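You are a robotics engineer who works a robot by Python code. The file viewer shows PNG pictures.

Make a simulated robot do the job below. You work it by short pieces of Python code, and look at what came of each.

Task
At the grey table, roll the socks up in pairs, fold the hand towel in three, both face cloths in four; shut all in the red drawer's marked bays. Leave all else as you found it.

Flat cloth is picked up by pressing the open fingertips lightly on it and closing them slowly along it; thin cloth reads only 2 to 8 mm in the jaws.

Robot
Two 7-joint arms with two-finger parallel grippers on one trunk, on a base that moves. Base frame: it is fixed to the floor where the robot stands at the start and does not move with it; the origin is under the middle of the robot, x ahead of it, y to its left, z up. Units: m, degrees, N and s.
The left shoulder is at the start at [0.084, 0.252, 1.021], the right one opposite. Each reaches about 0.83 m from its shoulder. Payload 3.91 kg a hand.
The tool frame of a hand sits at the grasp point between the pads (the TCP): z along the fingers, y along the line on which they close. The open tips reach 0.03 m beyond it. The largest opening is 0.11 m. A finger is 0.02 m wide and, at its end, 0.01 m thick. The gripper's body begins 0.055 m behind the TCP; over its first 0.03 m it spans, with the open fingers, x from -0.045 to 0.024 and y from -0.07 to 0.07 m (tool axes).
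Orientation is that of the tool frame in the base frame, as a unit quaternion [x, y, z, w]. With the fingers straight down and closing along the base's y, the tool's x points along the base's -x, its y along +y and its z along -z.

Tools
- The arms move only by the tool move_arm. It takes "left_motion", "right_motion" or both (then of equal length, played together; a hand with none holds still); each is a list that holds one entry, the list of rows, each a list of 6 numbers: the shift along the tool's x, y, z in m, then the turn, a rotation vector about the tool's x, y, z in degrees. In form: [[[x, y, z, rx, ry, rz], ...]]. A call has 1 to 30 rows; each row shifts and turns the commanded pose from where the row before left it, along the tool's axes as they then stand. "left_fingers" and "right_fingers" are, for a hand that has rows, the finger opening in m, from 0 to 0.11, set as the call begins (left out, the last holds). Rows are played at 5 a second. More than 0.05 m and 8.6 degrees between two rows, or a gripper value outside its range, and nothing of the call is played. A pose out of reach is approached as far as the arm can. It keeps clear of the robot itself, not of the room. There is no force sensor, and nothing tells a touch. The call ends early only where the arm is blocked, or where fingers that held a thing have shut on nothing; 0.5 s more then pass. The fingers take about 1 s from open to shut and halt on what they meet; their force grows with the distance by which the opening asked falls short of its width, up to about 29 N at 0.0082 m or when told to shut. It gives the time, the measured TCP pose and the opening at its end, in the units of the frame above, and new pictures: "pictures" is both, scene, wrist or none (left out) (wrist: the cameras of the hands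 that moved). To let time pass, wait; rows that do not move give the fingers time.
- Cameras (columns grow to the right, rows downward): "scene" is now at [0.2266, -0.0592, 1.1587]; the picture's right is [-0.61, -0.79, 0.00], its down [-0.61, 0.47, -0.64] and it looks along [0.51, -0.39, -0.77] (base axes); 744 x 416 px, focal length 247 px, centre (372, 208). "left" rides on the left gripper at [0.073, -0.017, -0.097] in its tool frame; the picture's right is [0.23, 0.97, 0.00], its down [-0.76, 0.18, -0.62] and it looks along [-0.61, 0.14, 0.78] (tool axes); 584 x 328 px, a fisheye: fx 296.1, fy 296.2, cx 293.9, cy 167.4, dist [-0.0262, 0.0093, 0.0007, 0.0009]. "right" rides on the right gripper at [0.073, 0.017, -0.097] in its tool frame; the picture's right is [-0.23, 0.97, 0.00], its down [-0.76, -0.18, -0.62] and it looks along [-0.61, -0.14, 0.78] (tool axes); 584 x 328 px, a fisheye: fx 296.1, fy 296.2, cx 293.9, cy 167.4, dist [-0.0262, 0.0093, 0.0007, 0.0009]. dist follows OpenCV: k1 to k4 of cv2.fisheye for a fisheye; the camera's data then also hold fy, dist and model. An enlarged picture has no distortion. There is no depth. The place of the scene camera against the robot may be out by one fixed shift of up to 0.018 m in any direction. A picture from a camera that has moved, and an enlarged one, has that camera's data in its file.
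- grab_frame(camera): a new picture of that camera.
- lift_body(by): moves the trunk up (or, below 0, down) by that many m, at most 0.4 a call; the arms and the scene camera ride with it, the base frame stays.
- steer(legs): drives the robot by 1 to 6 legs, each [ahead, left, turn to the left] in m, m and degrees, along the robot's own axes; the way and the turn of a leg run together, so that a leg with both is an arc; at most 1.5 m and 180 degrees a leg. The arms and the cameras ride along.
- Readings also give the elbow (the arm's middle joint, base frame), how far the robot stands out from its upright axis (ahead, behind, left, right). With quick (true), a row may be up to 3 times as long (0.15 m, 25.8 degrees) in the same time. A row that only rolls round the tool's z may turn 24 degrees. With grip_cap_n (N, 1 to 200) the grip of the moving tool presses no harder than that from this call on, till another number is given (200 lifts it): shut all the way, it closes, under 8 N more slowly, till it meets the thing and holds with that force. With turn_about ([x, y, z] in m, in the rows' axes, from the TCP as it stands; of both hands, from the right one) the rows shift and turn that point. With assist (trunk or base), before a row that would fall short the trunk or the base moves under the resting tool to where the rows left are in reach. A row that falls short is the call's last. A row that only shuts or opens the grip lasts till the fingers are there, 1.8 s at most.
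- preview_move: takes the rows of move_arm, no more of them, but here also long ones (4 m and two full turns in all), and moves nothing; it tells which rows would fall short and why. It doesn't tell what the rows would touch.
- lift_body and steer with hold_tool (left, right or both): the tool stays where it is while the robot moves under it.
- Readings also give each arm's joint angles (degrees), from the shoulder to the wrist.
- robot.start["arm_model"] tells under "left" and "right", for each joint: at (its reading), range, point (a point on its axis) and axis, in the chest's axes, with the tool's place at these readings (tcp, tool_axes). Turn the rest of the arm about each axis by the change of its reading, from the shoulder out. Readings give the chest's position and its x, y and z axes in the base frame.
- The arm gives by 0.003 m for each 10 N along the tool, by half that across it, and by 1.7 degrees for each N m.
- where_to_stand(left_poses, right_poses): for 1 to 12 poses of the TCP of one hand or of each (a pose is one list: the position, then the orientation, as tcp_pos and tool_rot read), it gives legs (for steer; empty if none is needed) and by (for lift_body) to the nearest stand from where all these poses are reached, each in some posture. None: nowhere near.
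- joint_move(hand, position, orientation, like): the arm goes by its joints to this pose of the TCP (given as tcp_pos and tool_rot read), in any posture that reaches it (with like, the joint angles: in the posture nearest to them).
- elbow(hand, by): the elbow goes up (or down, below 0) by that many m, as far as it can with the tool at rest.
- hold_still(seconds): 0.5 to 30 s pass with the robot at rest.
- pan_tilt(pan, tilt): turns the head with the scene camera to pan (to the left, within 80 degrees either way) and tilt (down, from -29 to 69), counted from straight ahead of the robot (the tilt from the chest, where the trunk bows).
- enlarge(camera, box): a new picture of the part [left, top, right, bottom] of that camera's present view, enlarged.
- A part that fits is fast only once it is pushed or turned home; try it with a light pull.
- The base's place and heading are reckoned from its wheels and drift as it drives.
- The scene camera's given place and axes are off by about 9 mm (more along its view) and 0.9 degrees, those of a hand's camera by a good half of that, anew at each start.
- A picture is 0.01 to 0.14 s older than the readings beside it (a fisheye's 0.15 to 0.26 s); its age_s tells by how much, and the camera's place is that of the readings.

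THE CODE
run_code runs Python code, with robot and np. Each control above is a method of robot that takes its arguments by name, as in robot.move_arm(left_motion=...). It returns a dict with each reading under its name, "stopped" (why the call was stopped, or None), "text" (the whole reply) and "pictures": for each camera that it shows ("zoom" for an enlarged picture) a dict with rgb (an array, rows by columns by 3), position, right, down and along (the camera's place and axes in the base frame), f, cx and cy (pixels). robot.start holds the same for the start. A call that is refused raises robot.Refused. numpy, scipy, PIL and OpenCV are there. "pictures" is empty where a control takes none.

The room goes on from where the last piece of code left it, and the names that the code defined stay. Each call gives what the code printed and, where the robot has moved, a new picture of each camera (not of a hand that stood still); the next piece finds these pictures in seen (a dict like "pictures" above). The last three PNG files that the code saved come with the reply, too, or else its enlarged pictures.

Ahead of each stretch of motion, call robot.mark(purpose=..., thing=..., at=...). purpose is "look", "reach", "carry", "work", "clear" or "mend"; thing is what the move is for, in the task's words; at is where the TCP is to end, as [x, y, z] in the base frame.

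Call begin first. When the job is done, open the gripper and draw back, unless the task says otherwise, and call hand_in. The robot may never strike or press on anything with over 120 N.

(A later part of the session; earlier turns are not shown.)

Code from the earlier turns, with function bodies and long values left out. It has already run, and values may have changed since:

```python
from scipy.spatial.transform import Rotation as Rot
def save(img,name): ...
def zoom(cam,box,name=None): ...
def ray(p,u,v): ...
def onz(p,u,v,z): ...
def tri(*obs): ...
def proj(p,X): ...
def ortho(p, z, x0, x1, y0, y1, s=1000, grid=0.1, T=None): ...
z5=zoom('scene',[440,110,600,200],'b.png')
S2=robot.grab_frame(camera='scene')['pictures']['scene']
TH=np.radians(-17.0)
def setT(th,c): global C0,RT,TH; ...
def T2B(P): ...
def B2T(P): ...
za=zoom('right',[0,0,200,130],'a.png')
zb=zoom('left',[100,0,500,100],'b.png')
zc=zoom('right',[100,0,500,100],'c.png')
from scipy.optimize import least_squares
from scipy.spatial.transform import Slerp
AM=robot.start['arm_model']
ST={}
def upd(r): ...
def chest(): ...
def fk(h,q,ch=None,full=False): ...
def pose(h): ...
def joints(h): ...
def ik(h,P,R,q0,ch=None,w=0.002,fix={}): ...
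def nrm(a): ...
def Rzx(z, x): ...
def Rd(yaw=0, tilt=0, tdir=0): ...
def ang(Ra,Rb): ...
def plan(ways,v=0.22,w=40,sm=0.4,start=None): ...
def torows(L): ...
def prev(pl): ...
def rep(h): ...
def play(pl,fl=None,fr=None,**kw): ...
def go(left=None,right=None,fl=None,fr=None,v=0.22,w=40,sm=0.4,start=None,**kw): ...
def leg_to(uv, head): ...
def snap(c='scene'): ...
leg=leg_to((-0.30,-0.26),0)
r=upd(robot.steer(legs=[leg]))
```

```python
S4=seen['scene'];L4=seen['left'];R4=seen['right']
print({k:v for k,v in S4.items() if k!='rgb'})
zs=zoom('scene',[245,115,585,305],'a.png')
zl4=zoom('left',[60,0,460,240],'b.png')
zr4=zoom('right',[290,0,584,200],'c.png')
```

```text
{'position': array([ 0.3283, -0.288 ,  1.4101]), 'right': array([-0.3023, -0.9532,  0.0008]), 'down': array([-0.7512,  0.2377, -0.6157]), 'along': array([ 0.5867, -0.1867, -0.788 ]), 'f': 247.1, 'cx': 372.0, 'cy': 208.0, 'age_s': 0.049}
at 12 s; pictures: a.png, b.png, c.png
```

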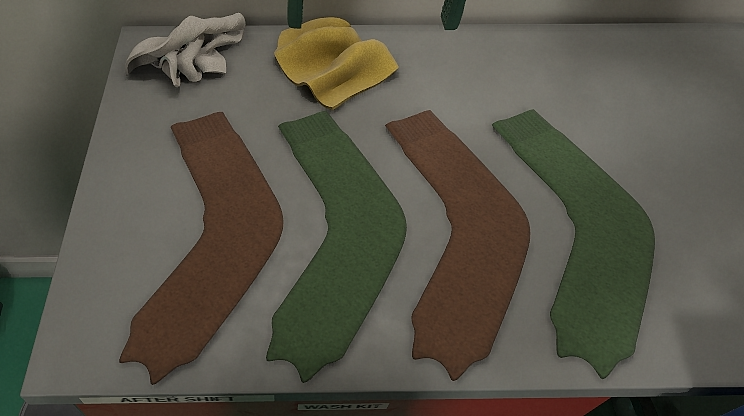

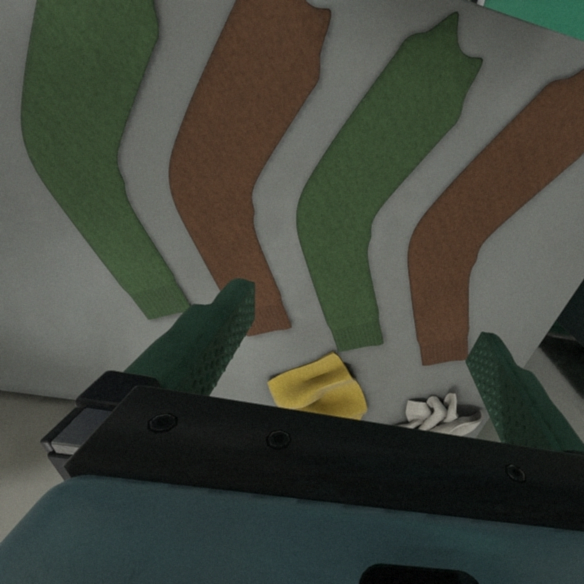

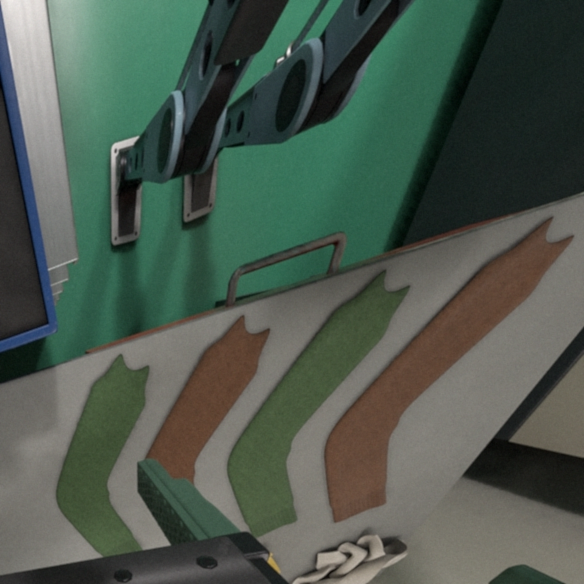

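```python
obs={
'g1tip':[(zs,304,382),(zl4,457,12),(zr4,386,269)],
'g1l':[(zs,266,359),(zl4,482,59),(zr4,411,286)],
'b2l':[(zs,412,357),(zl4,331,10),(zr4,270,328)],
'b2tip':[(zs,454,380),(zr4,244,315)],
'g2tip':[(zs,603,379),(zr4,121,353)],
'b1tip':[(zs,152,384),(zr4,553,216)],
'b1cl':[(zs,170,126),(zl4,467,360),(zr4,386,503)],
'b1cr':[(zs,223,112),(zl4,422,365),(zr4,334,521)],
'g1cl':[(zs,278,125),(zl4,384,343),(zr4,297,520)],
'g2cr':[(zs,533,110),(zl4,149,319)],
}
for k,o in obs.items():
    x,e=tri(*o);print(k,B2T(x),e,[B2T(onz(p,u,v,0.848))[:2] for p,u,v in o], B2T(tri(*o[1:])[0]) if len(o)>2 else '')
zf=zoom('scene',[355,40,495,140],'a.png')
for h in('left',):
    P,R=pose(h)
    print([proj(zf,P+R@np.array([x,y,0.03])).round(0) for x in(-.01,.01) for y in(-.06,.06)])
```

```text
g1tip [ 0.0123 -0.2947  0.8424] [0.0035, 0.0039, 0.003] [array([ 0.0133, -0.2924]), array([ 0.0097, -0.2954]), array([ 0.0129, -0.3037])] [ 0.0108 -0.2956  0.8414]
g1l [ 0.0368 -0.2554  0.8422] [0.0049, 0.0045, 0.0033] [array([ 0.0387, -0.2525]), array([ 0.0334, -0.2573]), array([ 0.0366, -0.2659])] [ 0.0349 -0.257   0.8413]
b2l [ 0.0388 -0.414   0.8434] [0.0036, 0.0041, 0.0028] [array([ 0.0394, -0.4101]), array([ 0.0356, -0.4143]), array([ 0.0397, -0.4197])] [ 0.0376 -0.4159  0.8443]
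b2tip [ 0.0175 -0.4523  0.8409] [0.0011, 0.0011] [array([ 0.0138, -0.4502]), array([ 0.0179, -0.456 ])] 
g2tip [ 0.0186 -0.6106  0.8417] [0.003, 0.003] [array([ 0.0133, -0.6073]), array([ 0.0209, -0.611 ])] 
b1tip [ 0.0135 -0.1315  0.8343] [0.0041, 0.0041] [array([ 0.0128, -0.1333]), array([ 0.0089, -0.1522])] 
b1cl [ 0.392  -0.1091  0.847 ] [0.0054, 0.0013, 0.0064] [array([ 0.3988, -0.1088]), array([ 0.3924, -0.1084]), array([ 0.3825, -0.1175])] [ 0.3966 -0.1011  0.8362]
b1cr [ 0.4214 -0.1856  0.8453] [0.0068, 0.0016, 0.008] [array([ 0.4285, -0.1859]), array([ 0.4211, -0.1853]), array([ 0.4076, -0.1963])] [ 0.4263 -0.1789  0.8338]
g1cl [ 0.3906 -0.2686  0.8496] [0.005, 0.0023, 0.0039] [array([ 0.3994, -0.2692]), array([ 0.3898, -0.2666]), array([ 0.3872, -0.2714])] [ 0.3932 -0.2651  0.8419]
g2cr [ 0.4303 -0.6588  0.8457] [0.0012, 0.0012] [array([ 0.4284, -0.6587]), array([ 0.4285, -0.6558])] 
[array([[479., 327.]]), array([[199., 325.]]), array([[489., 353.]]), array([[200., 352.]])]
at 12 s; pictures: a.png
```

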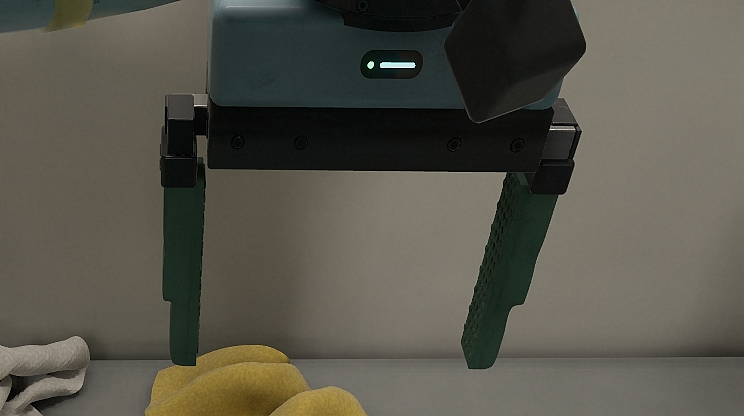

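```python
ZT=0.838
save(ortho(zs,0.843,-0.03,0.5,-0.78,0.02,s=1500,grid=0.05,T=T2B),'a.png')
for name,p,R in [('b2 pinch',[0.07,-0.47,0.87],Rd(62)),('b1 pinch',[0.07,-0.15,0.87],Rd(62)),('g2',[0.07,-0.63,0.87],Rd(62)),('b2 pinch alt',[0.07,-0.47,0.87],Rd(-118))]:
    q,e,a=ik('right',T2B(p),R,joints('right'));print(name,q.round(0),round(e,4),round(a,1),B2T(fk('right',q,full=True)[2][3]).round(2))
pl=plan({'right':[(T2B([0.07,-0.47,0.95]),Rd(62)),(T2B([0.07,-0.47,0.88]),Rd(62))]})
print(len(pl['right']));r=prev(pl);print(r)
```

```text
b2 pinch [-65. 146.  33. 116.  82. -39.  16.] 0.036 2.7 [-0.01 -0.69  1.32]
b1 pinch [-65. 146.  53. 126.  83. -41.  28.] 0.2435 19.1 [-0.01 -0.68  1.33]
g2 [-65. 130.  26. 107.  87. -39. -10.] 0.0 0.0 [-0.07 -0.76  1.3 ]
b2 pinch alt [-65. 146.  31. 108. 102. -36. 171.] 0.0431 8.3 [-0.01 -0.69  1.32]
13
{'stopped': None, 'text': 'right hand would fall short: row 11, 12 (row 11: joint 1, 2 at its end (1 is at the shoulder); short by 0.024 m and 0.0 degrees; another posture of the arm reaches the last pose; with assist the robot looks for a place from which the rows are in reach)', 'right hand would fall short': 'row 11, 12 (row 11: joint 1, 2 at its end (1 is at the shoulder); short by 0.024 m and 0.0 degrees; another posture of the arm reaches the last pose; with assist the robot looks for a place from which the rows are in reach)', 'pictures': {}}
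at 12 s; pictures: scene, a.png
```

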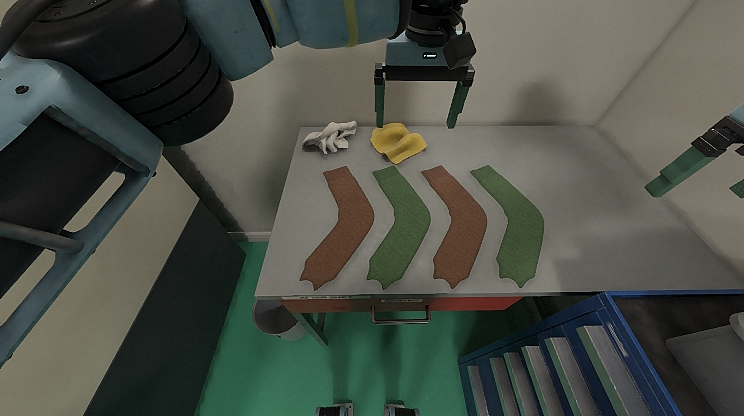

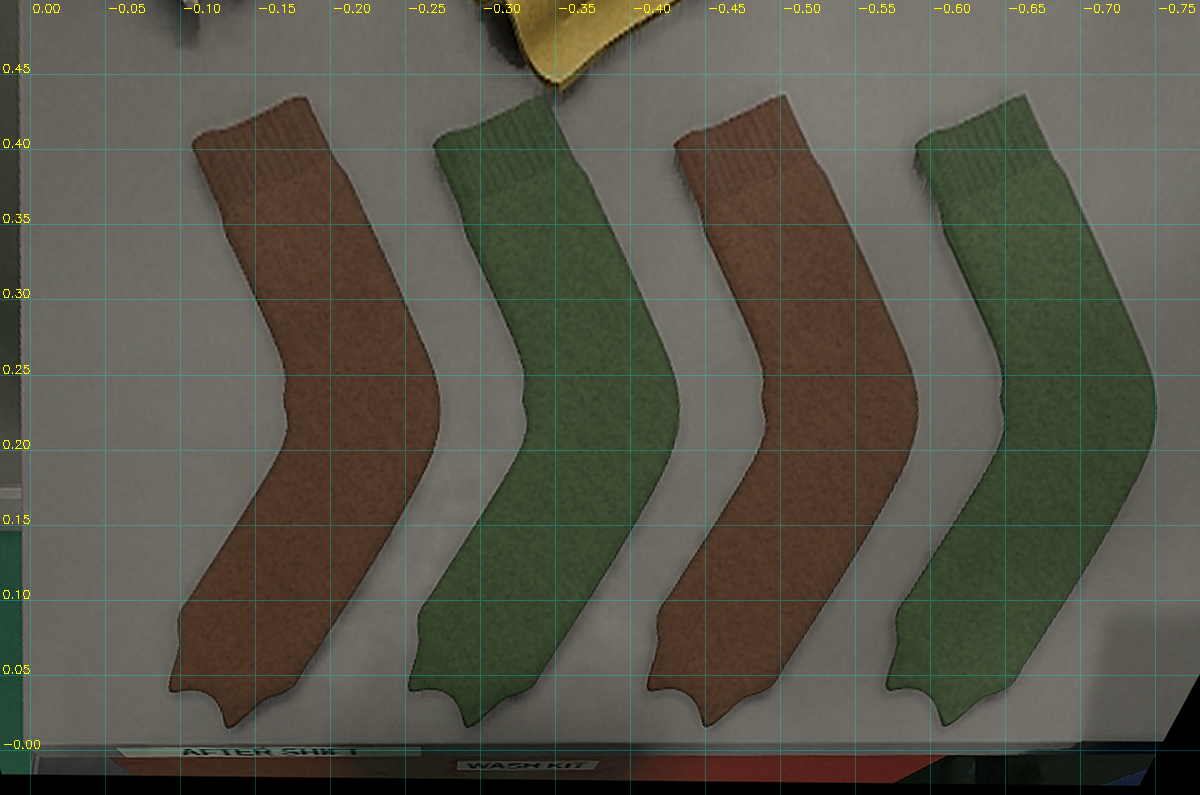

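```python
rng=np.random.default_rng(0)
def margin(h,q):
    rg=np.array(AM[h]['range']);return float(np.min(np.minimum(q-rg[:,0],rg[:,1]-q)))
def sols(h,P,R,n=25,ch=None):
    rg=np.array(AM[h]['range']);out=[]
    for i in range(n):
        q,e,a=ik(h,P,R,rng.uniform(rg[:,0],rg[:,1]),ch,w=0.0005)
        if e<0.001 and a<0.3 and all(np.abs(q-o).max()>12 for o in out): out.append(q)
    return sorted(out,key=lambda q:-margin(h,q))
def show(h,P,R,k=5,**kw):
    for q in sols(h,P,R,**kw)[:k]: print('  ',q.round(0),'m',round(margin(h,q)),'elbow',B2T(fk(h,q,kw.get('ch'),full=True)[2][3]).round(2))
import time;t=time.time()
for name,p,R in [('b2 pinch',[0.07,-0.47,0.87],Rd(60)),('b1 pinch',[0.07,-0.15,0.87],Rd(60)),('g2',[0.07,-0.63,0.87],Rd(60))]:
    print(name);show('right',T2B(p),R)
print(time.time()-t)
print('left b1');show('left',T2B([0.07,-0.15,0.87]),Rd(-30))
```

```text
b2 pinch
   [ 51.  43. -68. 110.  56. -90.  -0.] m 25 elbow [-0.11 -0.72  1.08]
   [ 41.  39. -54. 110.  49. -97.  -6.] m 18 elbow [-0.13 -0.71  1.04]
   [  99.   37. -130.  110. -104.   53. -163.] m 9 elbow [-0.01 -0.7   1.25]
   [  75.   45.  -98.  110. -114.   74. -171.] m 1 elbow [-0.06 -0.73  1.16]
   [  23.   20.  -26.  110. -153.  114.  152.] m 1 elbow [-0.18 -0.62  0.96]
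b1 pinch
   [  78.   -8. -102.   73.   73.  -76.   25.] m 15 elbow [ 0.01 -0.44  1.14]
   [  89.  -12. -117.   73.  -91.   64. -153.] m 11 elbow [ 0.02 -0.42  1.2 ]
   [  97.  -17. -128.   73.  102.  -54.   26.] m 6 elbow [ 0.02 -0.4   1.24]
   [  39.  -18.  -50.   73.   14. -106.   -6.] m 5 elbow [-0.11 -0.39  1.  ]
g2
   [ 22.  49. -24. 107.  50. -97. -32.] m 18 elbow [-0.21 -0.76  1.04]
   [  20.   46.  -21.  107. -132.   99.  147.] m 16 elbow [-0.21 -0.75  1.03]
   [  45.   63.  -60.  107. -116.   79.  160.] m 12 elbow [-0.18 -0.8   1.13]
   [  83.   65. -108.  107. -106.   63.  166.] m 6 elbow [-0.14 -0.81  1.21]
   [-59. 145.   9. 107.  99. -22. -10.] m 2 elbow [-0.03 -0.7   1.34]
5.406932353973389
left b1
   [ 73.  32. -96. 106.  64. -79.  49.] m 36 elbow [-0.01  0.14  1.13]
   [  89.   28. -116.  106. -107.   64. -125.] m 31 elbow [0.02 0.12 1.2 ]
   [  39.   23.  -53.  106.   40. -106.   28.] m 9 elbow [-0.1  0.1  1. ]
   [ 111.   10. -146.  106.  -90.   35. -120.] m 1 elbow [0.04 0.03 1.31]
   [  28.   13.  -38.  106.   25. -114.   15.] m 1 elbow [-0.15  0.05  0.96]
at 12 s; pictures: none, as the robot has not moved
```

```python
def axisq(h,P,pitch,q0):
    # q1..q4 with the straight wrist such that the TCP is at P and the tool points down by pitch
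    def f(x):
        p,r=fk(h,list(x)+[0,J6[h],0]);return np.concatenate([(p-P)*100,[(np.degrees(np.arcsin(-r[2,2]))-pitch)*0.5]])
    s=least_squares(f,q0);return s.x,np.abs(s.fun).max()
# j6 that aligns axes 5 and 7
J6={}
for h in('left','right'):
    m=AM[h];best=None
    for j in np.arange(-3,3,0.1):
        a7=Rot.from_rotvec(nrm(m['axis'][5])*np.radians(j-m['at'][5])).apply(nrm(m['axis'][6]));c=a7@nrm(m['axis'][4])
        if best is None or abs(c)>abs(best[1]):best=(j,c)
    print(h,best);J6[h]=round(best[0],1)
for p,pt in [([0.17,-0.25,1.18],0),([0.17,-0.25,1.15],10),([0.17,-0.25,1.08],25),([0.15,-0.15,1.18],0),([0.12,-0.10,1.18],0)]:
    x,e=axisq('left',T2B(p),pt,[70,40,-90,95]);P,R,pts=fk('left',list(x)+[0,0,0],full=True)
    print(p,pt,x.round(1),round(e,3),'z',RT.T@R[:,2],'x',RT.T@R[:,0],'elbow',B2T(pts[3]).round(2))
```

```text
left (np.float64(2.6645352591003757e-15), np.float64(0.9999999967901305))
right (np.float64(2.6645352591003757e-15), np.float64(0.9999999987967426))
[0.17, -0.25, 1.18] 0 [ 80.5  45.  -83.2 113.8] 0.0 z [ 0.3643 -0.9313  0.    ] x [ 0.9072  0.3549 -0.2259] elbow [-0.04  0.2   1.19]
[0.17, -0.25, 1.15] 10 [ 94.5  44.2 -99.8 112.8] 0.0 z [ 0.3387 -0.9247 -0.1736] x [ 0.9259  0.3604 -0.1135] elbow [-0.03  0.2   1.24]
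[0.17, -0.25, 1.08] 25 [ 107.    36.8 -119.7  109.2] 0.0 z [ 0.2938 -0.8574 -0.4226] x [ 0.9449  0.3274 -0.0073] elbow [-0.    0.17  1.29]
[0.15, -0.15, 1.18] 0 [ 72.   62.3 -75.1 124.1] 0.0 z [ 0.4874 -0.8732  0.    ] x [ 0.847   0.4728 -0.2428] elbow [-0.12  0.27  1.19]
[0.12, -0.1, 1.18] 0 [ 57.2  72.4 -61.2 131.3] 0.0 z [ 0.5516 -0.8341 -0.    ] x [ 0.8051  0.5325 -0.2613] elbow [-0.18  0.3   1.19]
at 12 s; pictures: none, as the robot has not moved
```

```python
def quat(R): return [float(x) for x in Rot.from_matrix(R).as_quat()]
def jpath(h,q1,n=8):
    q0=joints(h)
    for s in np.linspace(0,1,n+1):
        P,R,pts=fk(h,q0+(np.array(q1)-q0)*s,full=True);print('  %.2f'%s,B2T(P).round(2),'wrist',B2T(pts[5]).round(2),'elbow',B2T(pts[3]).round(2))
for p in ([0.2,0.06,1.16],[0.16,0.03,1.16]):
    x,e=axisq('left',T2B(p),8,[70,50,-80,110]);P,R,pts=fk('left',list(x)+[128,0,129],full=True)
    print(p,x.round(1),round(e,3),'z',RT.T@R[:,2],'x',RT.T@R[:,0],'elbow',B2T(pts[3]).round(2))
    jpath('left',list(x)+[128,0,129])
FD=nrm([0.86,-0.51,0]);YF=np.degrees(np.arctan2(FD[1],FD[0]))+90
print(YF)
q,e,a=ik('right',T2B([0.077,-0.471,0.93]),Rd(YF),[65,45,-85,110,62,-80,5]);print(q,e,a)
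jpath('right',q)
```

```text
[0.2, 0.06, 1.16] [ 68.1  83.3 -71.6 117.6] 0.0 z [ 0.8122 -0.5666 -0.1391] x [ 0.0641 -0.1504  0.9865] elbow [-0.22  0.32  1.23]
  0.00 [ 0.2  -0.35  1.19] wrist [ 0.2  -0.35  1.38] elbow [ 0.03 -0.1   1.33]
  0.12 [ 0.16 -0.35  1.19] wrist [ 0.23 -0.27  1.35] elbow [ 0.04 -0.03  1.3 ]
  0.25 [ 0.15 -0.34  1.24] wrist [ 0.25 -0.19  1.32] elbow [0.04 0.04 1.27]
  0.38 [ 0.17 -0.29  1.3 ] wrist [ 0.25 -0.11  1.28] elbow [0.03 0.1  1.24]
  0.50 [ 0.22 -0.21  1.33] wrist [ 0.23 -0.04  1.25] elbow [-0.    0.16  1.22]
  0.62 [ 0.26 -0.11  1.32] wrist [0.2  0.03 1.22] elbow [-0.05  0.22  1.21]
  0.75 [ 0.28 -0.03  1.28] wrist [0.15 0.09 1.2 ] elbow [-0.1   0.26  1.2 ]
  0.88 [0.26 0.03 1.21] wrist [0.1  0.13 1.19] elbow [-0.16  0.3   1.21]
  1.00 [0.2  0.06 1.16] wrist [0.05 0.17 1.19] elbow [-0.22  0.32  1.23]
[0.16, 0.03, 1.16] [ 49.9  85.9 -54.5 125.2] 0.0 z [ 0.7637 -0.6304 -0.1391] x [ 0.0687 -0.135   0.9885] elbow [-0.24  0.32  1.23]
  0.00 [ 0.2  -0.35  1.19] wrist [ 0.2  -0.35  1.38] elbow [ 0.03 -0.1   1.33]
  0.12 [ 0.16 -0.36  1.19] wrist [ 0.23 -0.27  1.34] elbow [ 0.05 -0.03  1.29]
  0.25 [ 0.14 -0.34  1.23] wrist [ 0.24 -0.19  1.3 ] elbow [0.04 0.04 1.25]
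  0.38 [ 0.16 -0.28  1.29] wrist [ 0.24 -0.11  1.25] elbow [0.02 0.11 1.21]
  0.50 [ 0.2  -0.19  1.32] wrist [ 0.21 -0.03  1.22] elbow [-0.02  0.17  1.18]
  0.62 [ 0.24 -0.1   1.31] wrist [0.18 0.04 1.19] elbow [-0.07  0.23  1.17]
  0.75 [ 0.25 -0.02  1.27] wrist [0.13 0.09 1.18] elbow [-0.13  0.27  1.17]
  0.88 [0.22 0.02 1.21] wrist [0.07 0.13 1.18] elbow [-0.18  0.3   1.19]
  1.00 [0.16 0.03 1.16] wrist [0.02 0.15 1.19] elbow [-0.24  0.32  1.23]
59.33107335028507
[ 70.184   47.2217 -81.8269 114.7191  68.2874 -86.6412   6.9006] 1.045636265742244e-06 9.586383534945534e-05
  0.00 [ 0.05 -0.73  1.19] wrist [ 0.05 -0.73  1.38] elbow [-0.23 -0.83  1.33]
  0.12 [ 0.04 -0.75  1.14] wrist [ 0.04 -0.76  1.33] elbow [-0.26 -0.84  1.3 ]
  0.25 [ 0.03 -0.76  1.09] wrist [ 0.03 -0.77  1.28] elbow [-0.27 -0.85  1.26]
  0.38 [ 0.03 -0.73  1.04] wrist [ 0.04 -0.76  1.23] elbow [-0.26 -0.84  1.21]
  0.50 [ 0.04 -0.69  1.  ] wrist [ 0.05 -0.72  1.18] elbow [-0.24 -0.83  1.18]
  0.62 [ 0.05 -0.64  0.96] wrist [ 0.07 -0.67  1.15] elbow [-0.21 -0.82  1.15]
  0.75 [ 0.06 -0.57  0.94] wrist [ 0.08 -0.6   1.13] elbow [-0.16 -0.8   1.13]
  0.88 [ 0.07 -0.52  0.93] wrist [ 0.08 -0.53  1.12] elbow [-0.12 -0.77  1.13]
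  1.00 [ 0.08 -0.47  0.93] wrist [ 0.08 -0.47  1.12] elbow [-0.07 -0.74  1.15]
at 12 s; pictures: none, as the robot has not moved
```

```python
def jgo(h,q):
    P,R=fk(h,q);r=upd(robot.joint_move(hand=h,position=[float(x) for x in P],orientation=quat(R),like=[float(x) for x in q]))
    if r['stopped']:print('STOPPED',r['stopped'])
    print(rep(h),'t',ST['time_s'],'dq',(joints(h)-np.array(q)).round(1));return r
def mark(purpose,thing,uvz): robot.mark(purpose=purpose,thing=thing,at=[float(x) for x in T2B(uvz)])
x,e=axisq('left',T2B([0.2,0.04,1.16]),8,[70,70,-70,115]);QW=list(x)+[128,0,129]
mark('reach','brown socks (winding hand made ready)',[0.2,0.04,1.16])
jgo('left',QW)
q,e,a=ik('right',T2B([0.077,-0.471,0.95]),Rd(YF),[85,45,-100,113,75,-75,8],w=0.005);print(q,B2T(fk('right',q,full=True)[2][3]))
mark('reach','brown sock',[0.077,-0.471,0.87])
jgo('right',q)
```

```text
left uvz [0.2007 0.0392 1.1595] w 0.1100 q [ 71.4  81.7 -74.8 118.2 130.9  -0.3 125.8] elbow [-0.21  0.31  1.23] t 18.1 dq [-3.3  0.2  3.5  0.2  2.9 -0.3 -3.2]
[ 87.4877  47.5951 -99.2937 116.5653  76.1096 -78.2235  11.0601] [-0.0508 -0.7431  1.2097]
right uvz [ 0.0771 -0.4713  0.9499] w 0.1100 q [ 84.8  47.8 -96.5 116.4  75.2 -79.8  10.6] elbow [-0.05 -0.74  1.2 ] t 23.1 dq [-2.7  0.2  2.8 -0.2 -0.9 -1.6 -0.5]
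at 23 s; pictures: scene, right, left
```

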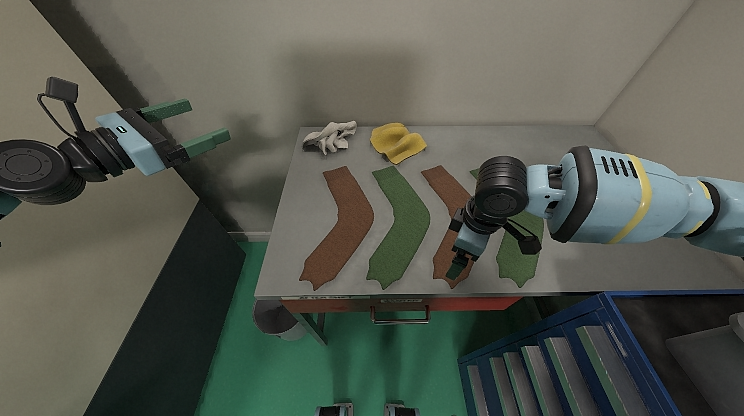

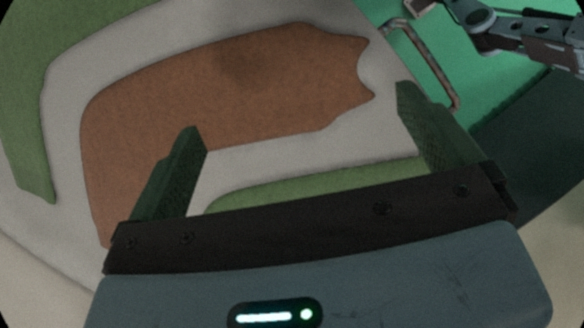

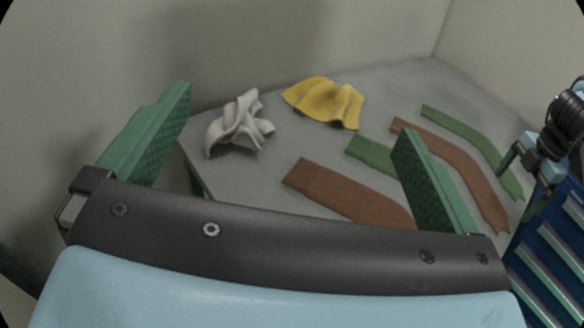

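```python
R5=seen['right']
z5r=zoom('right',[220,0,420,160],'a.png')
save(ortho(R5,0.843,-0.03,0.25,-0.62,-0.34,s=2500,grid=0.02,T=T2B),'b.png')
```

```text
at 23 s; pictures: a.png, b.png
```

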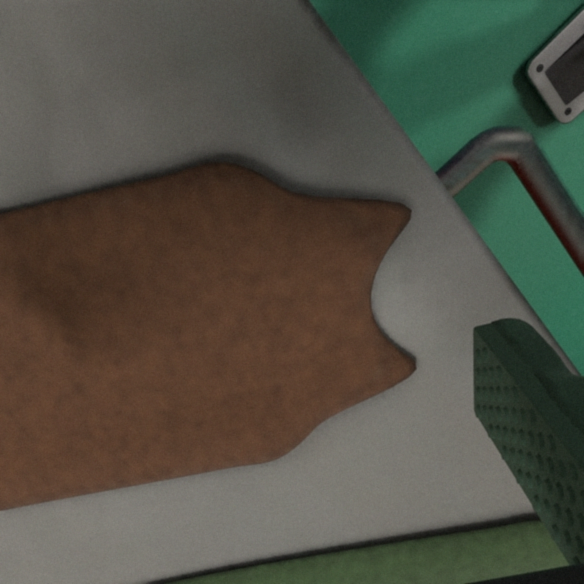

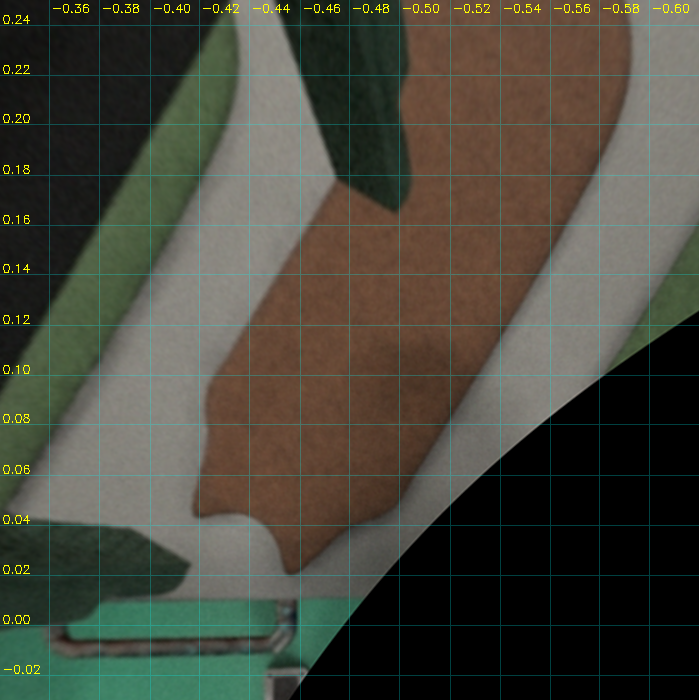

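```python
print(B2T(tri((z5r,411,212),(zr4,244,315))[0]),B2T(tri((z5r,416,366),(zr4,270,328))[0]))
print(B2T(tri((z5r,411,212),(zs,454,380))[0]),B2T(tri((z5r,416,366),(zs,412,357))[0]),B2T(tri((z5r,416,366),(zl4,331,10))[0]))
PB2=np.array([0.086,-0.471])
r=go(right=[(T2B([*PB2,0.882]),Rd(YF))],fr=0.06,v=0.08)
```

```text
[ 0.019  -0.4551  0.8455] [ 0.0417 -0.417   0.843 ]
[ 0.0187 -0.4533  0.8373] [ 0.044  -0.4134  0.8357] [ 0.0391 -0.4164  0.8448]
right uvz [ 0.0863 -0.4703  0.8916] w 0.0597 q [ 79.8  44.6 -99.6 109.   70.4 -73.9   8.3] elbow [-0.05 -0.73  1.18] err [0.0003 0.0007 0.0096] 0.2
at 25 s; pictures: scene, right
```

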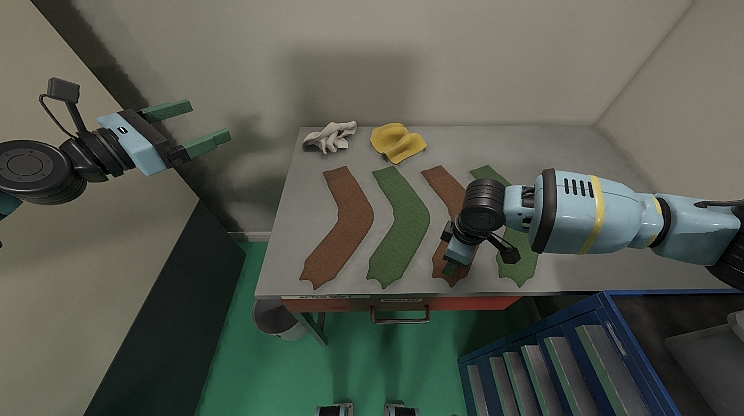

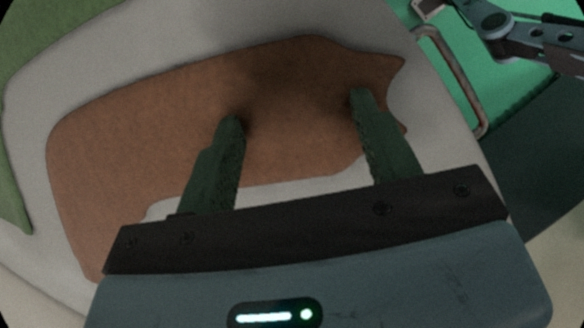

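```python
print(r['text'])
R6=seen['right'];S6=seen['scene'];print({k:v for k,v in S6.items() if k!='rgb'})
z6r=zoom('right',[200,10,440,170],'a.png')
z6s=zoom('scene',[420,235,500,300],'b.png')
z6l=zoom('left',[470,130,570,240],'c.png')
```

```text
time_s: 24.9
left_tcp_pos: [0.7873, -0.1121, 1.1589]
left_tool_rot: [0.656, -0.373, 0.596, 0.275]
left_width: 0.11
left_joint angles: [70.2, 81.4, -74.0, 117.8, 130.8, -0.4, 125.8]
left_elbow: [0.4769, 0.268, 1.2301]
right_tcp_pos: [0.53, -0.567, 0.8916]
right_tool_rot: [-0.362, 0.932, 0.0, -0.001]
right_width: 0.0597
right_joint angles: [79.8, 44.6, -99.6, 109.0, 70.4, -73.9, 8.3]
right_elbow: [0.3249, -0.776, 1.176]
right joints allow a turn about the tool's z of: [170.0, -180.0]
trunk travel left (down, up): [-0.512, 0.002]
robot x, y, heading: [0.2284, -0.2587, -17.3]
stands out: [0.55, 0.28, 0.65, 0.53]
chest position: [0.2119, -0.2522, 1.2612]
chest axes: [[0.9456, -0.2998, -0.1264], [0.3022, 0.9532, -0.0002], [0.1206, -0.038, 0.992]]
head pan, tilt: [0.0, 52.1]
{'position': array([ 0.3267, -0.2888,  1.4108]), 'right': array([-0.3028, -0.9531,  0.0002]), 'down': array([-0.7509,  0.2384, -0.6159]), 'along': array([ 0.5869, -0.1866, -0.7878]), 'f': 247.1, 'cx': 372.0, 'cy': 208.0, 'age_s': 0.043}
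at 25 s; pictures: a.png, b.png, c.png
```

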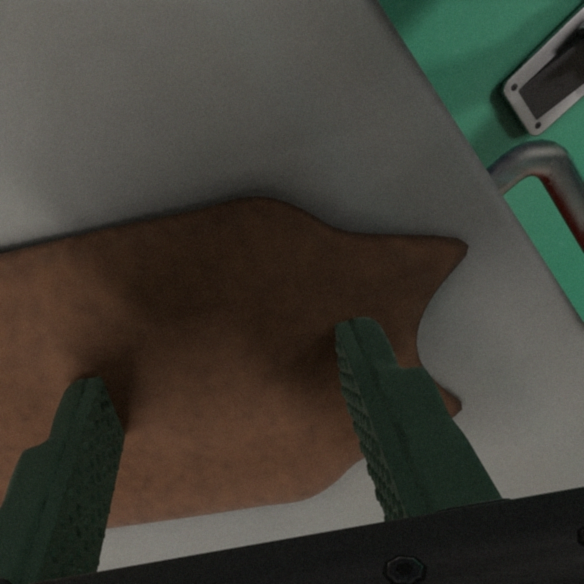

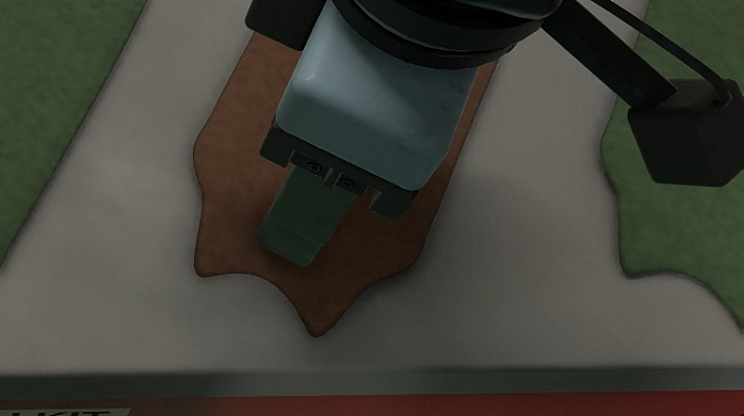

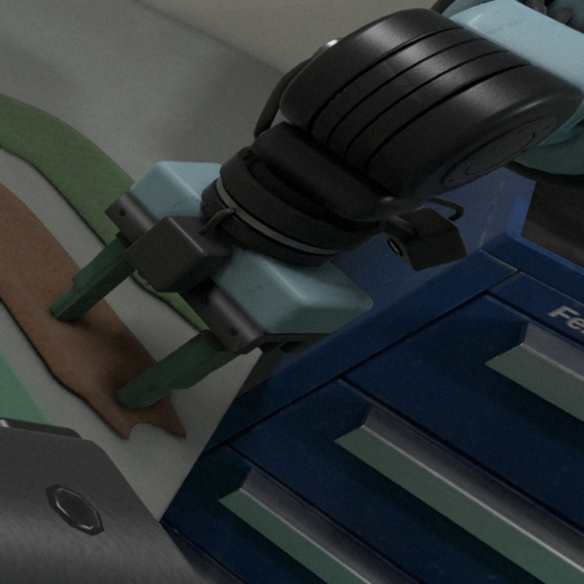

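```python
P,R=pose('right')
for zz in(0.03,0.04,0.045):
    print(zz,[proj(z6r,P+R@np.array([x,y,zz]))[0].round(0) for x in(.01,-.01) for y in(-.03,.03)], [proj(z6l,P+R@np.array([x,y,zz]))[0].round(0) for x in(-.01,) for y in(-.035,.035)],[proj(z6s,P+R@np.array([x,0.04,zz]))[0].round(0) for x in(-.01,.01)])
print(B2T(tri((z5r,411,212),(z6r,468,246))[0]),B2T(tri((z5r,416,366),(z6r,462,408))[0]))
print(B2T(tri((z6r,468,246),(z6s,317,336))[0]),B2T(tri((z6r,462,408),(z6s,197,274))[0]))
print(B2T(tri((z6r,468,246),(z6l,185,438))[0]),B2T(tri((z6r,462,408),(z6l,126,439))[0]))
```

```text
0.03 [array([ 92., 396.]), array([340., 342.]), array([119., 461.]), array([349., 416.])] [array([ 52., 314.]), array([117., 402.])] [array([281., 213.]), array([334., 238.])]
0.04 [array([ 98., 376.]), array([334., 324.]), array([124., 439.]), array([342., 395.])] [array([ 42., 323.]), array([105., 409.])] [array([275., 224.]), array([327., 249.])]
0.045 [array([101., 367.]), array([331., 316.]), array([126., 429.]), array([339., 386.])] [array([ 38., 327.]), array([100., 413.])] [array([272., 229.]), array([323., 255.])]
[ 0.0209 -0.4544  0.8438] [ 0.0435 -0.4228  0.8533]
[ 0.0203 -0.452   0.8384] [ 0.0445 -0.4121  0.8385]
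[ 0.0225 -0.4611  0.8588] [ 0.0444 -0.4254  0.8569]
at 25 s; pictures: none, as the robot has not moved
```

```python
r=upd(robot.move_arm(right_motion=[[[0,0,-0.004,0,0,0],[0,0,-0.0045,0,0,0]]]))
print(rep('right'),ST['chest axes'][2],ST['time_s'])
```

```text
right uvz [ 0.0862 -0.4704  0.8921] w 0.0596 q [ 79.9  44.8 -99.5 109.6  70.2 -74.2   8.7] elbow [-0.05 -0.73  1.18] [0.1237, -0.0392, 0.9915] 25.7
at 26 s; pictures: scene
```

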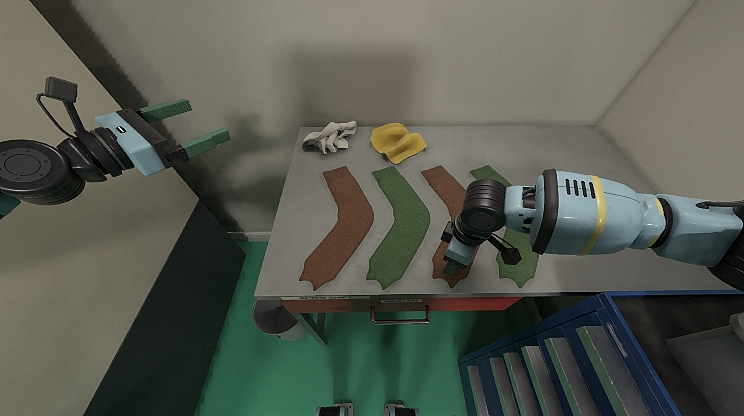

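```python
CMD={'left':pose('left'),'right':(T2B([*PB2,0.8905]),Rd(YF))}
_play=play
def play(pl,fl=None,fr=None,**kw):
    r=_play(pl,fl,fr,**kw)
    for h,L in pl.items(): CMD[h]=L[-1] if not r['stopped'] else pose(h)
    return r
def go(left=None,right=None,fl=None,fr=None,v=0.22,w=40,sm=0.4,**kw):
    ways={h:x for h,x in(('left',left),('right',right)) if x}
    return play(plan(ways,v,w,sm,CMD),fl,fr,**kw)
_jgo=jgo
def jgo(h,q):
    r=_jgo(h,q);CMD[h]=pose(h);return r
def grip(fl=None,fr=None,n=1,**kw):
    k={}
    if fl is not None:k.update(left_motion=[[[0]*6]*n],left_fingers=fl)
    if fr is not None:k.update(right_motion=[[[0]*6]*n],right_fingers=fr)
    r=upd(robot.move_arm(**k,**kw))
    if r['stopped']:print('STOPPED',r['stopped'])
    for h,f in(('left',fl),('right',fr)):
        if f is not None:print(rep(h),'t',ST['time_s'])
    return r
r=grip(fr=0.0,grip_cap_n=7.5)
z=zoom('right',[200,10,440,170],'a.png');z=zoom('left',[470,130,570,240],'b.png')
```

```text
right uvz [ 0.0866 -0.4703  0.8921] w 0.0050 q [ 79.7  44.9 -99.3 109.6  69.9 -74.    8.5] elbow [-0.05 -0.73  1.18] t 29.6
at 30 s; pictures: scene, right, a.png, b.png
```

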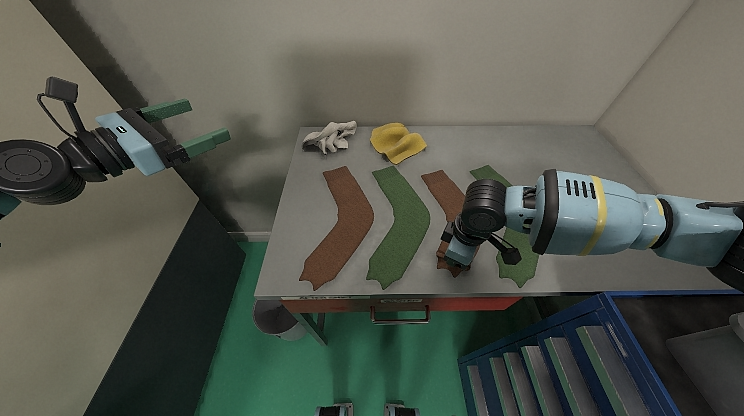

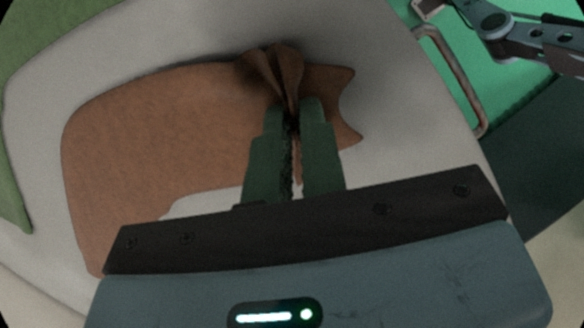

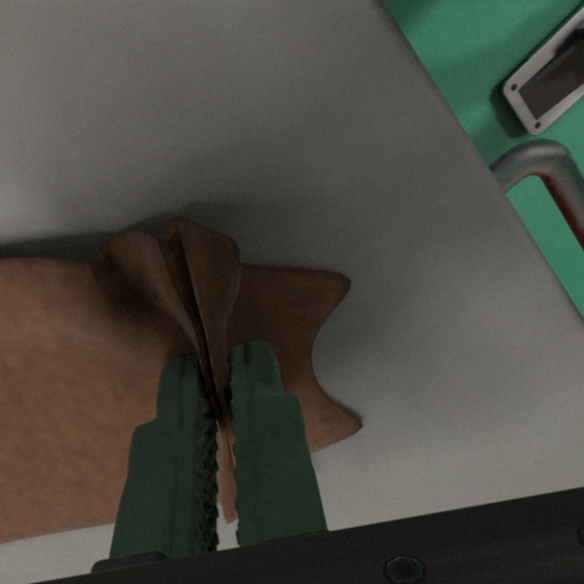

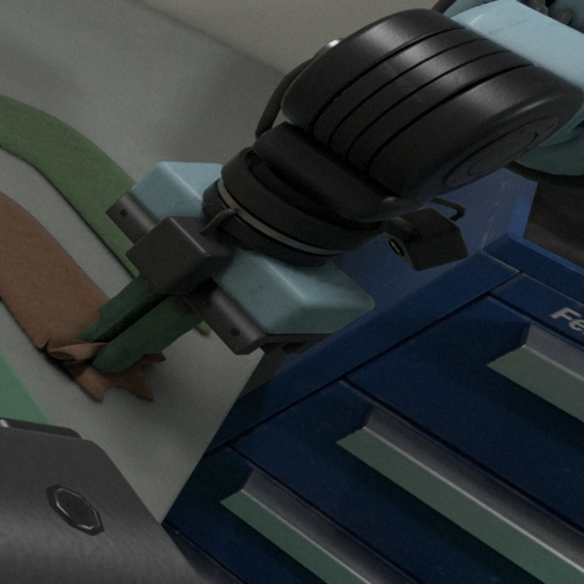

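```python
TIP=0.035;ZS=0.857   # tips touch cloth on the table at ZS
def tp(uvz,R): return (T2B(uvz)-TIP*R[:,2],R)
aF=YF-90
def along(c,s,h,tilt=0,yaw=None):
    return tp([c[0]+s*FD[0],c[1]+s*FD[1],ZS+h],Rd(YF if yaw is None else yaw,tilt,aF))
CB=np.array([0.114,-0.169])
ways=[along(PB2,0.02,0.04),along(PB2,0.17,0.26,30),along([0.10,-0.40],0.20,0.36,40),along(CB,0.24,0.36,40)]
pl=plan({'right':ways},v=[0.12,0.2,0.18,0.16],sm=0.6,start=CMD);print(len(pl['right']));print(prev(pl)['text'])
```

```text
23
every row is in reach
at 30 s; pictures: scene
```

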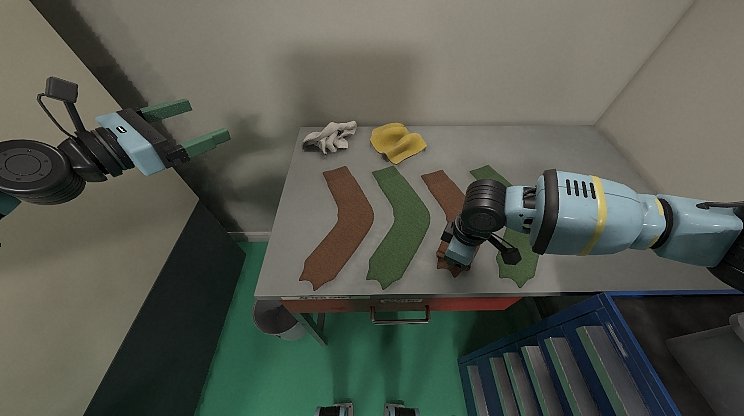

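```python
mark('carry','brown sock onto its mate',[CB[0],CB[1],0.895])
r=play(pl)
S7=snap();L7=snap('left')
z=zoom('scene',[290,60,510,300],'a.png');z=zoom('left',[240,0,560,240],'b.png')
```

```text
right uvz [ 0.3016 -0.2796  1.2431] w 0.0052 q [112.6  -2.6 -90.1  59.5  63.1 -97.3  -2.3] elbow [ 0.03 -0.47  1.34] err [ 0.0006  0.0003 -0.0007] 0.1
at 35 s; pictures: scene, right, a.png, b.png
```

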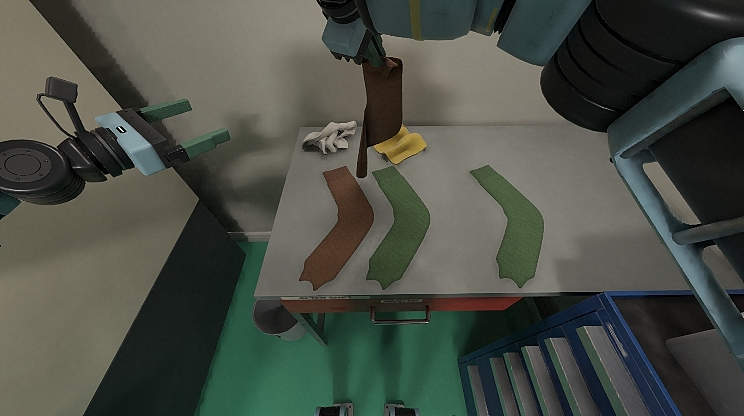

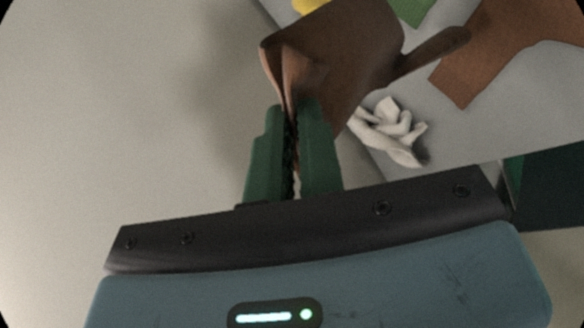

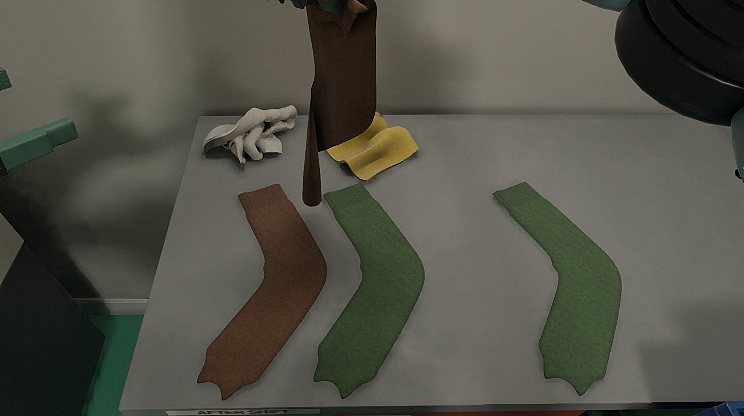

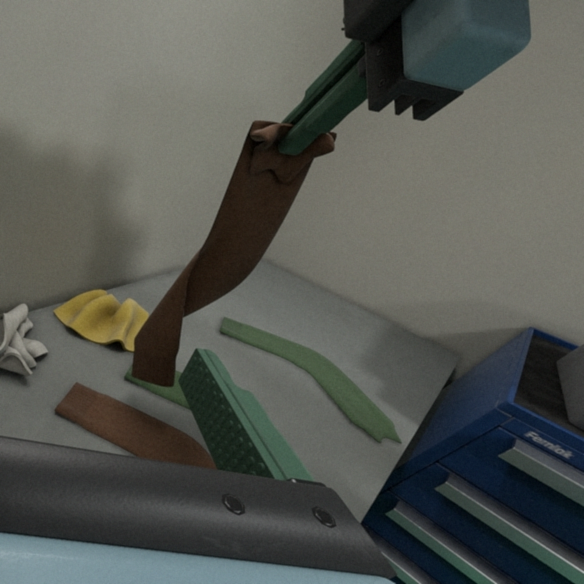

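```python
z7s=zoom('scene',[290,60,510,300]);z7l=zoom('left',[240,0,560,240])
R7=snap('right')
for a,b in [((312,205),(173,386)),((312,190),(133,378)),((312,198),(153,382)),((374,128),(236,284)),((314,80),(208,238))]:
    x,e=tri((z7s,*a),(z7l,*b));print(B2T(x),e)
print(B2T(tri((R7,468,35),(z7l,173,386))[0]))
P,R=pose('right');print(B2T(P+TIP*R[:,2]))
```

```text
[ 0.2862 -0.2521  0.9381] [0.003, 0.003]
[ 0.3532 -0.25    0.9021] [0.0005, 0.0005]
[ 0.3176 -0.2512  0.9208] [0.0017, 0.0017]
[ 0.3113 -0.3386  1.0631] [0.0056, 0.0056]
[ 0.3316 -0.2575  1.1225] [0.0065, 0.0065]
[ 0.2934 -0.2526  0.9413]
[ 0.321  -0.2911  1.2163]
at 36 s; pictures: 055_zoom.png, 056_zoom.png
```

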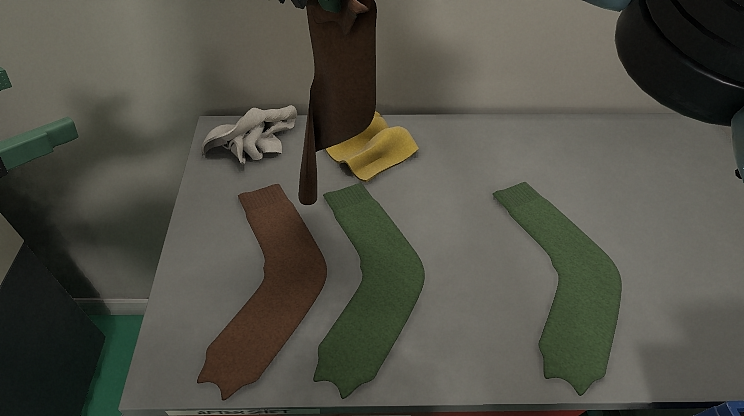

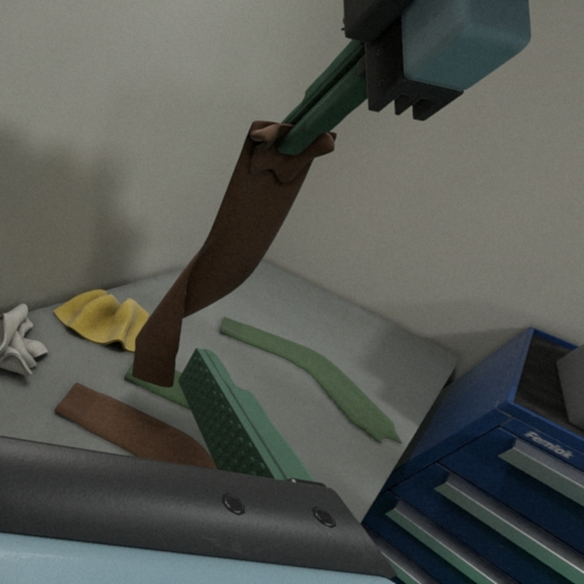

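```python
print(robot.preview_move(left_motion=[[[0,0,0,0,0,24]]*24])['text'])
def chest_at(z):
    cp,cR=chest();s=(1.2607-z)/(1.2607-1.0326);x,y,a=ST['robot x, y, heading'];Rz=Rot.from_euler('z',a,degrees=True).as_matrix()
    return np.array([x,y,0])+Rz@np.array([-0.0147+s*0.082,0,z]),Rz@Rot.from_euler('y',7.6+s*27,degrees=True).as_matrix()
def Rside(dirn,pitch,roll=0):
    d,p=np.radians([dirn,pitch]);R=Rzx([np.cos(d)*np.cos(p),np.sin(d)*np.cos(p),-np.sin(p)],[0,0,1])
    return R@Rot.from_euler('z',roll,degrees=True).as_matrix()
for z in(1.26,1.2,1.15):
  for d,p in((-45,30),(-55,30)):
    R=Rside(d,p);P=tp([0.385,-0.18,0.865],R)[0];print(z,d,p);show('left',P,R,k=6,ch=chest_at(z))
```

```text
every row is in reach
1.26 -45 30
   [ 66.  22. -80.  51. -65.  16. -53.] m 45 elbow [-0.01  0.08  1.09]
   [ 68.  22. -85.  51. 124. -14. 122.] m 40 elbow [-0.01  0.08  1.1 ]
   [  77.   21. -108.   51.    5.   10. -101.] m 39 elbow [0.01 0.08 1.14]
   [ 52.  15. -43.  51.  79. -32. 131.] m 38 elbow [-0.04  0.05  1.04]
   [  46.    5.  -17.   51. -120.   43.  -56.] m 28 elbow [-0.06  0.01  1.02]
   [ 46.   3. -12.  51.  57. -45. 122.] m 26 elbow [-0.06 -0.    1.01]
1.26 -55 30
   [ 62.  15. -59.  38. -66.  36. -75.] m 36 elbow [-0.01  0.05  1.08]
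   [ 69.  17. -83.  38. -37.  30. -84.] m 36 elbow [0.   0.06 1.1 ]
   [ 57.  11. -39.  38.  93. -43. 107.] m 34 elbow [-0.02  0.03  1.06]
   [  81.   14. -125.   38.   25.   29. -111.] m 22 elbow [0.02 0.05 1.15]
   [  53.   -2.    6.   38. -127.   57.  -79.] m 21 elbow [-0.03 -0.02  1.05]
   [ 54.  -6.  16.  38.  44. -60.  99.] m 17 elbow [-0.03 -0.04  1.05]
1.2 -45 30
   [  67.   28.  -63.   71. -107.   27.  -19.] m 51 elbow [-0.01  0.12  1.02]
   [  95.   29. -114.   71.   -2.    1.  -88.] m 33 elbow [0.04 0.12 1.13]
   [  95.   28. -115.   71.   36.    1. -125.] m 32 elbow [0.04 0.12 1.13]
   [  94.   29. -112.   71.  121.   -2.  148.] m 24 elbow [0.03 0.12 1.13]
   [ 48.  -8.   7.  71.  36. -64. 126.] m 15 elbow [-0.06 -0.05  0.94]
   [ 62.  25. -53.  71.  69. -32. 157.] m 15 elbow [-0.02  0.11  1.  ]
1.2 -55 30
   [ 85.  29. -94.  62. -42.  20. -66.] m 52 elbow [0.02 0.12 1.09]
   [ 71.  27. -66.  62. -77.  32. -50.] m 50 elbow [0.   0.11 1.03]
   [ 60.  19. -39.  62. -99.  45. -50.] m 42 elbow [-0.02  0.08  0.99]
   [ 64.  23. -50.  62.  89. -39. 131.] m 41 elbow [-0.01  0.1   1.01]
   [ 84.  29. -93.  62. 135. -21. 116.] m 29 elbow [0.02 0.12 1.09]
   [  53.   -3.    4.   62. -134.   68.  -63.] m 20 elbow [-0.03 -0.03  0.95]
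1.15 -45 30
   [ 109.   33. -118.   82.   28.   -4. -113.] m 29 elbow [0.05 0.14 1.12]
   [ 111.   32. -121.   82.    3.   -4.  -86.] m 26 elbow [0.05 0.14 1.13]
   [ 53.  -3.  -1.  82.  37. -69. 138.] m 20 elbow [-0.04 -0.03  0.88]
   [ 117.   28. -132.   82.  122.    7.  162.] m 10 elbow [0.06 0.12 1.16]
   [ 110.   32. -119.   82. -163.    4.   79.] m 1 elbow [0.05 0.14 1.13]
   [ 112.   31. -123.   82.  163.    4.  116.] m 1 elbow [0.05 0.14 1.14]
1.15 -55 30
   [ 79.  33. -66.  74. -87.  33. -34.] m 56 elbow [0.01 0.14 1.  ]
   [  66.   24.  -39.   74. -105.   49.  -37.] m 47 elbow [-0.01  0.1   0.94]
   [  60.   12.  -19.   74. -119.   62.  -43.] m 35 elbow [-0.02  0.05  0.91]
   [ 64.  21. -34.  74.  71. -52. 142.] m 30 elbow [-0.01  0.09  0.93]
   [ 114.   29. -128.   74.   27.   13. -111.] m 19 elbow [0.06 0.13 1.14]
   [ 105.   33. -110.   74.  151.  -13.  115.] m 13 elbow [0.04 0.15 1.1 ]
at 36 s; pictures: scene
```

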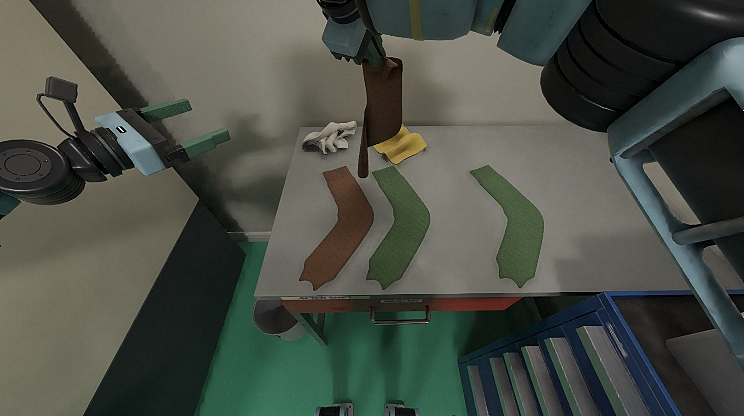

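```python
Rg=Rside(-30,29);g=T2B([0.322,-0.251,0.938])
pre=(g-0.065*Rg[:,2],Rg)
print(B2T(pre[0]));show('left',g-0.01*Rg[:,2],Rg,k=8)
pl=plan({'left':[(g-0.13*Rg[:,2]+[0,0,0.02],Rg),pre]},v=[0.22,0.12],start=CMD);print(len(pl['left']),prev(pl)['text'])
```

```text
[ 0.2728 -0.2226  0.9695]
   [  79.   21. -102.   80.    7.  -31.  -98.] m 44 elbow [0.02 0.08 1.15]
   [  56.   19.  -65.   80.   16.  -36. -140.] m 32 elbow [-0.03  0.07  1.05]
   [  98.   11. -134.   80.   -5.  -31.  -54.] m 13 elbow [0.05 0.03 1.24]
   [  42.    9.  -41.   80.   17.  -42. -167.] m 5 elbow [-0.08  0.02  1.  ]
   [ 32. -19.  -3.  80.  11. -49. 150.] m 4 elbow [-0.13 -0.12  0.98]
   [  45.   12.  -46.   80. -163.   40.   19.] m 1 elbow [-0.07  0.03  1.01]
   [ 104.    5. -146.   80.   -9.  -32.  -36.] m 1 elbow [ 0.05 -0.    1.27]
   [ 35.  -4. -21.  80.  15. -46. 171.] m 1 elbow [-0.11 -0.05  0.98]
13 every row is in reach
at 36 s; pictures: scene
```

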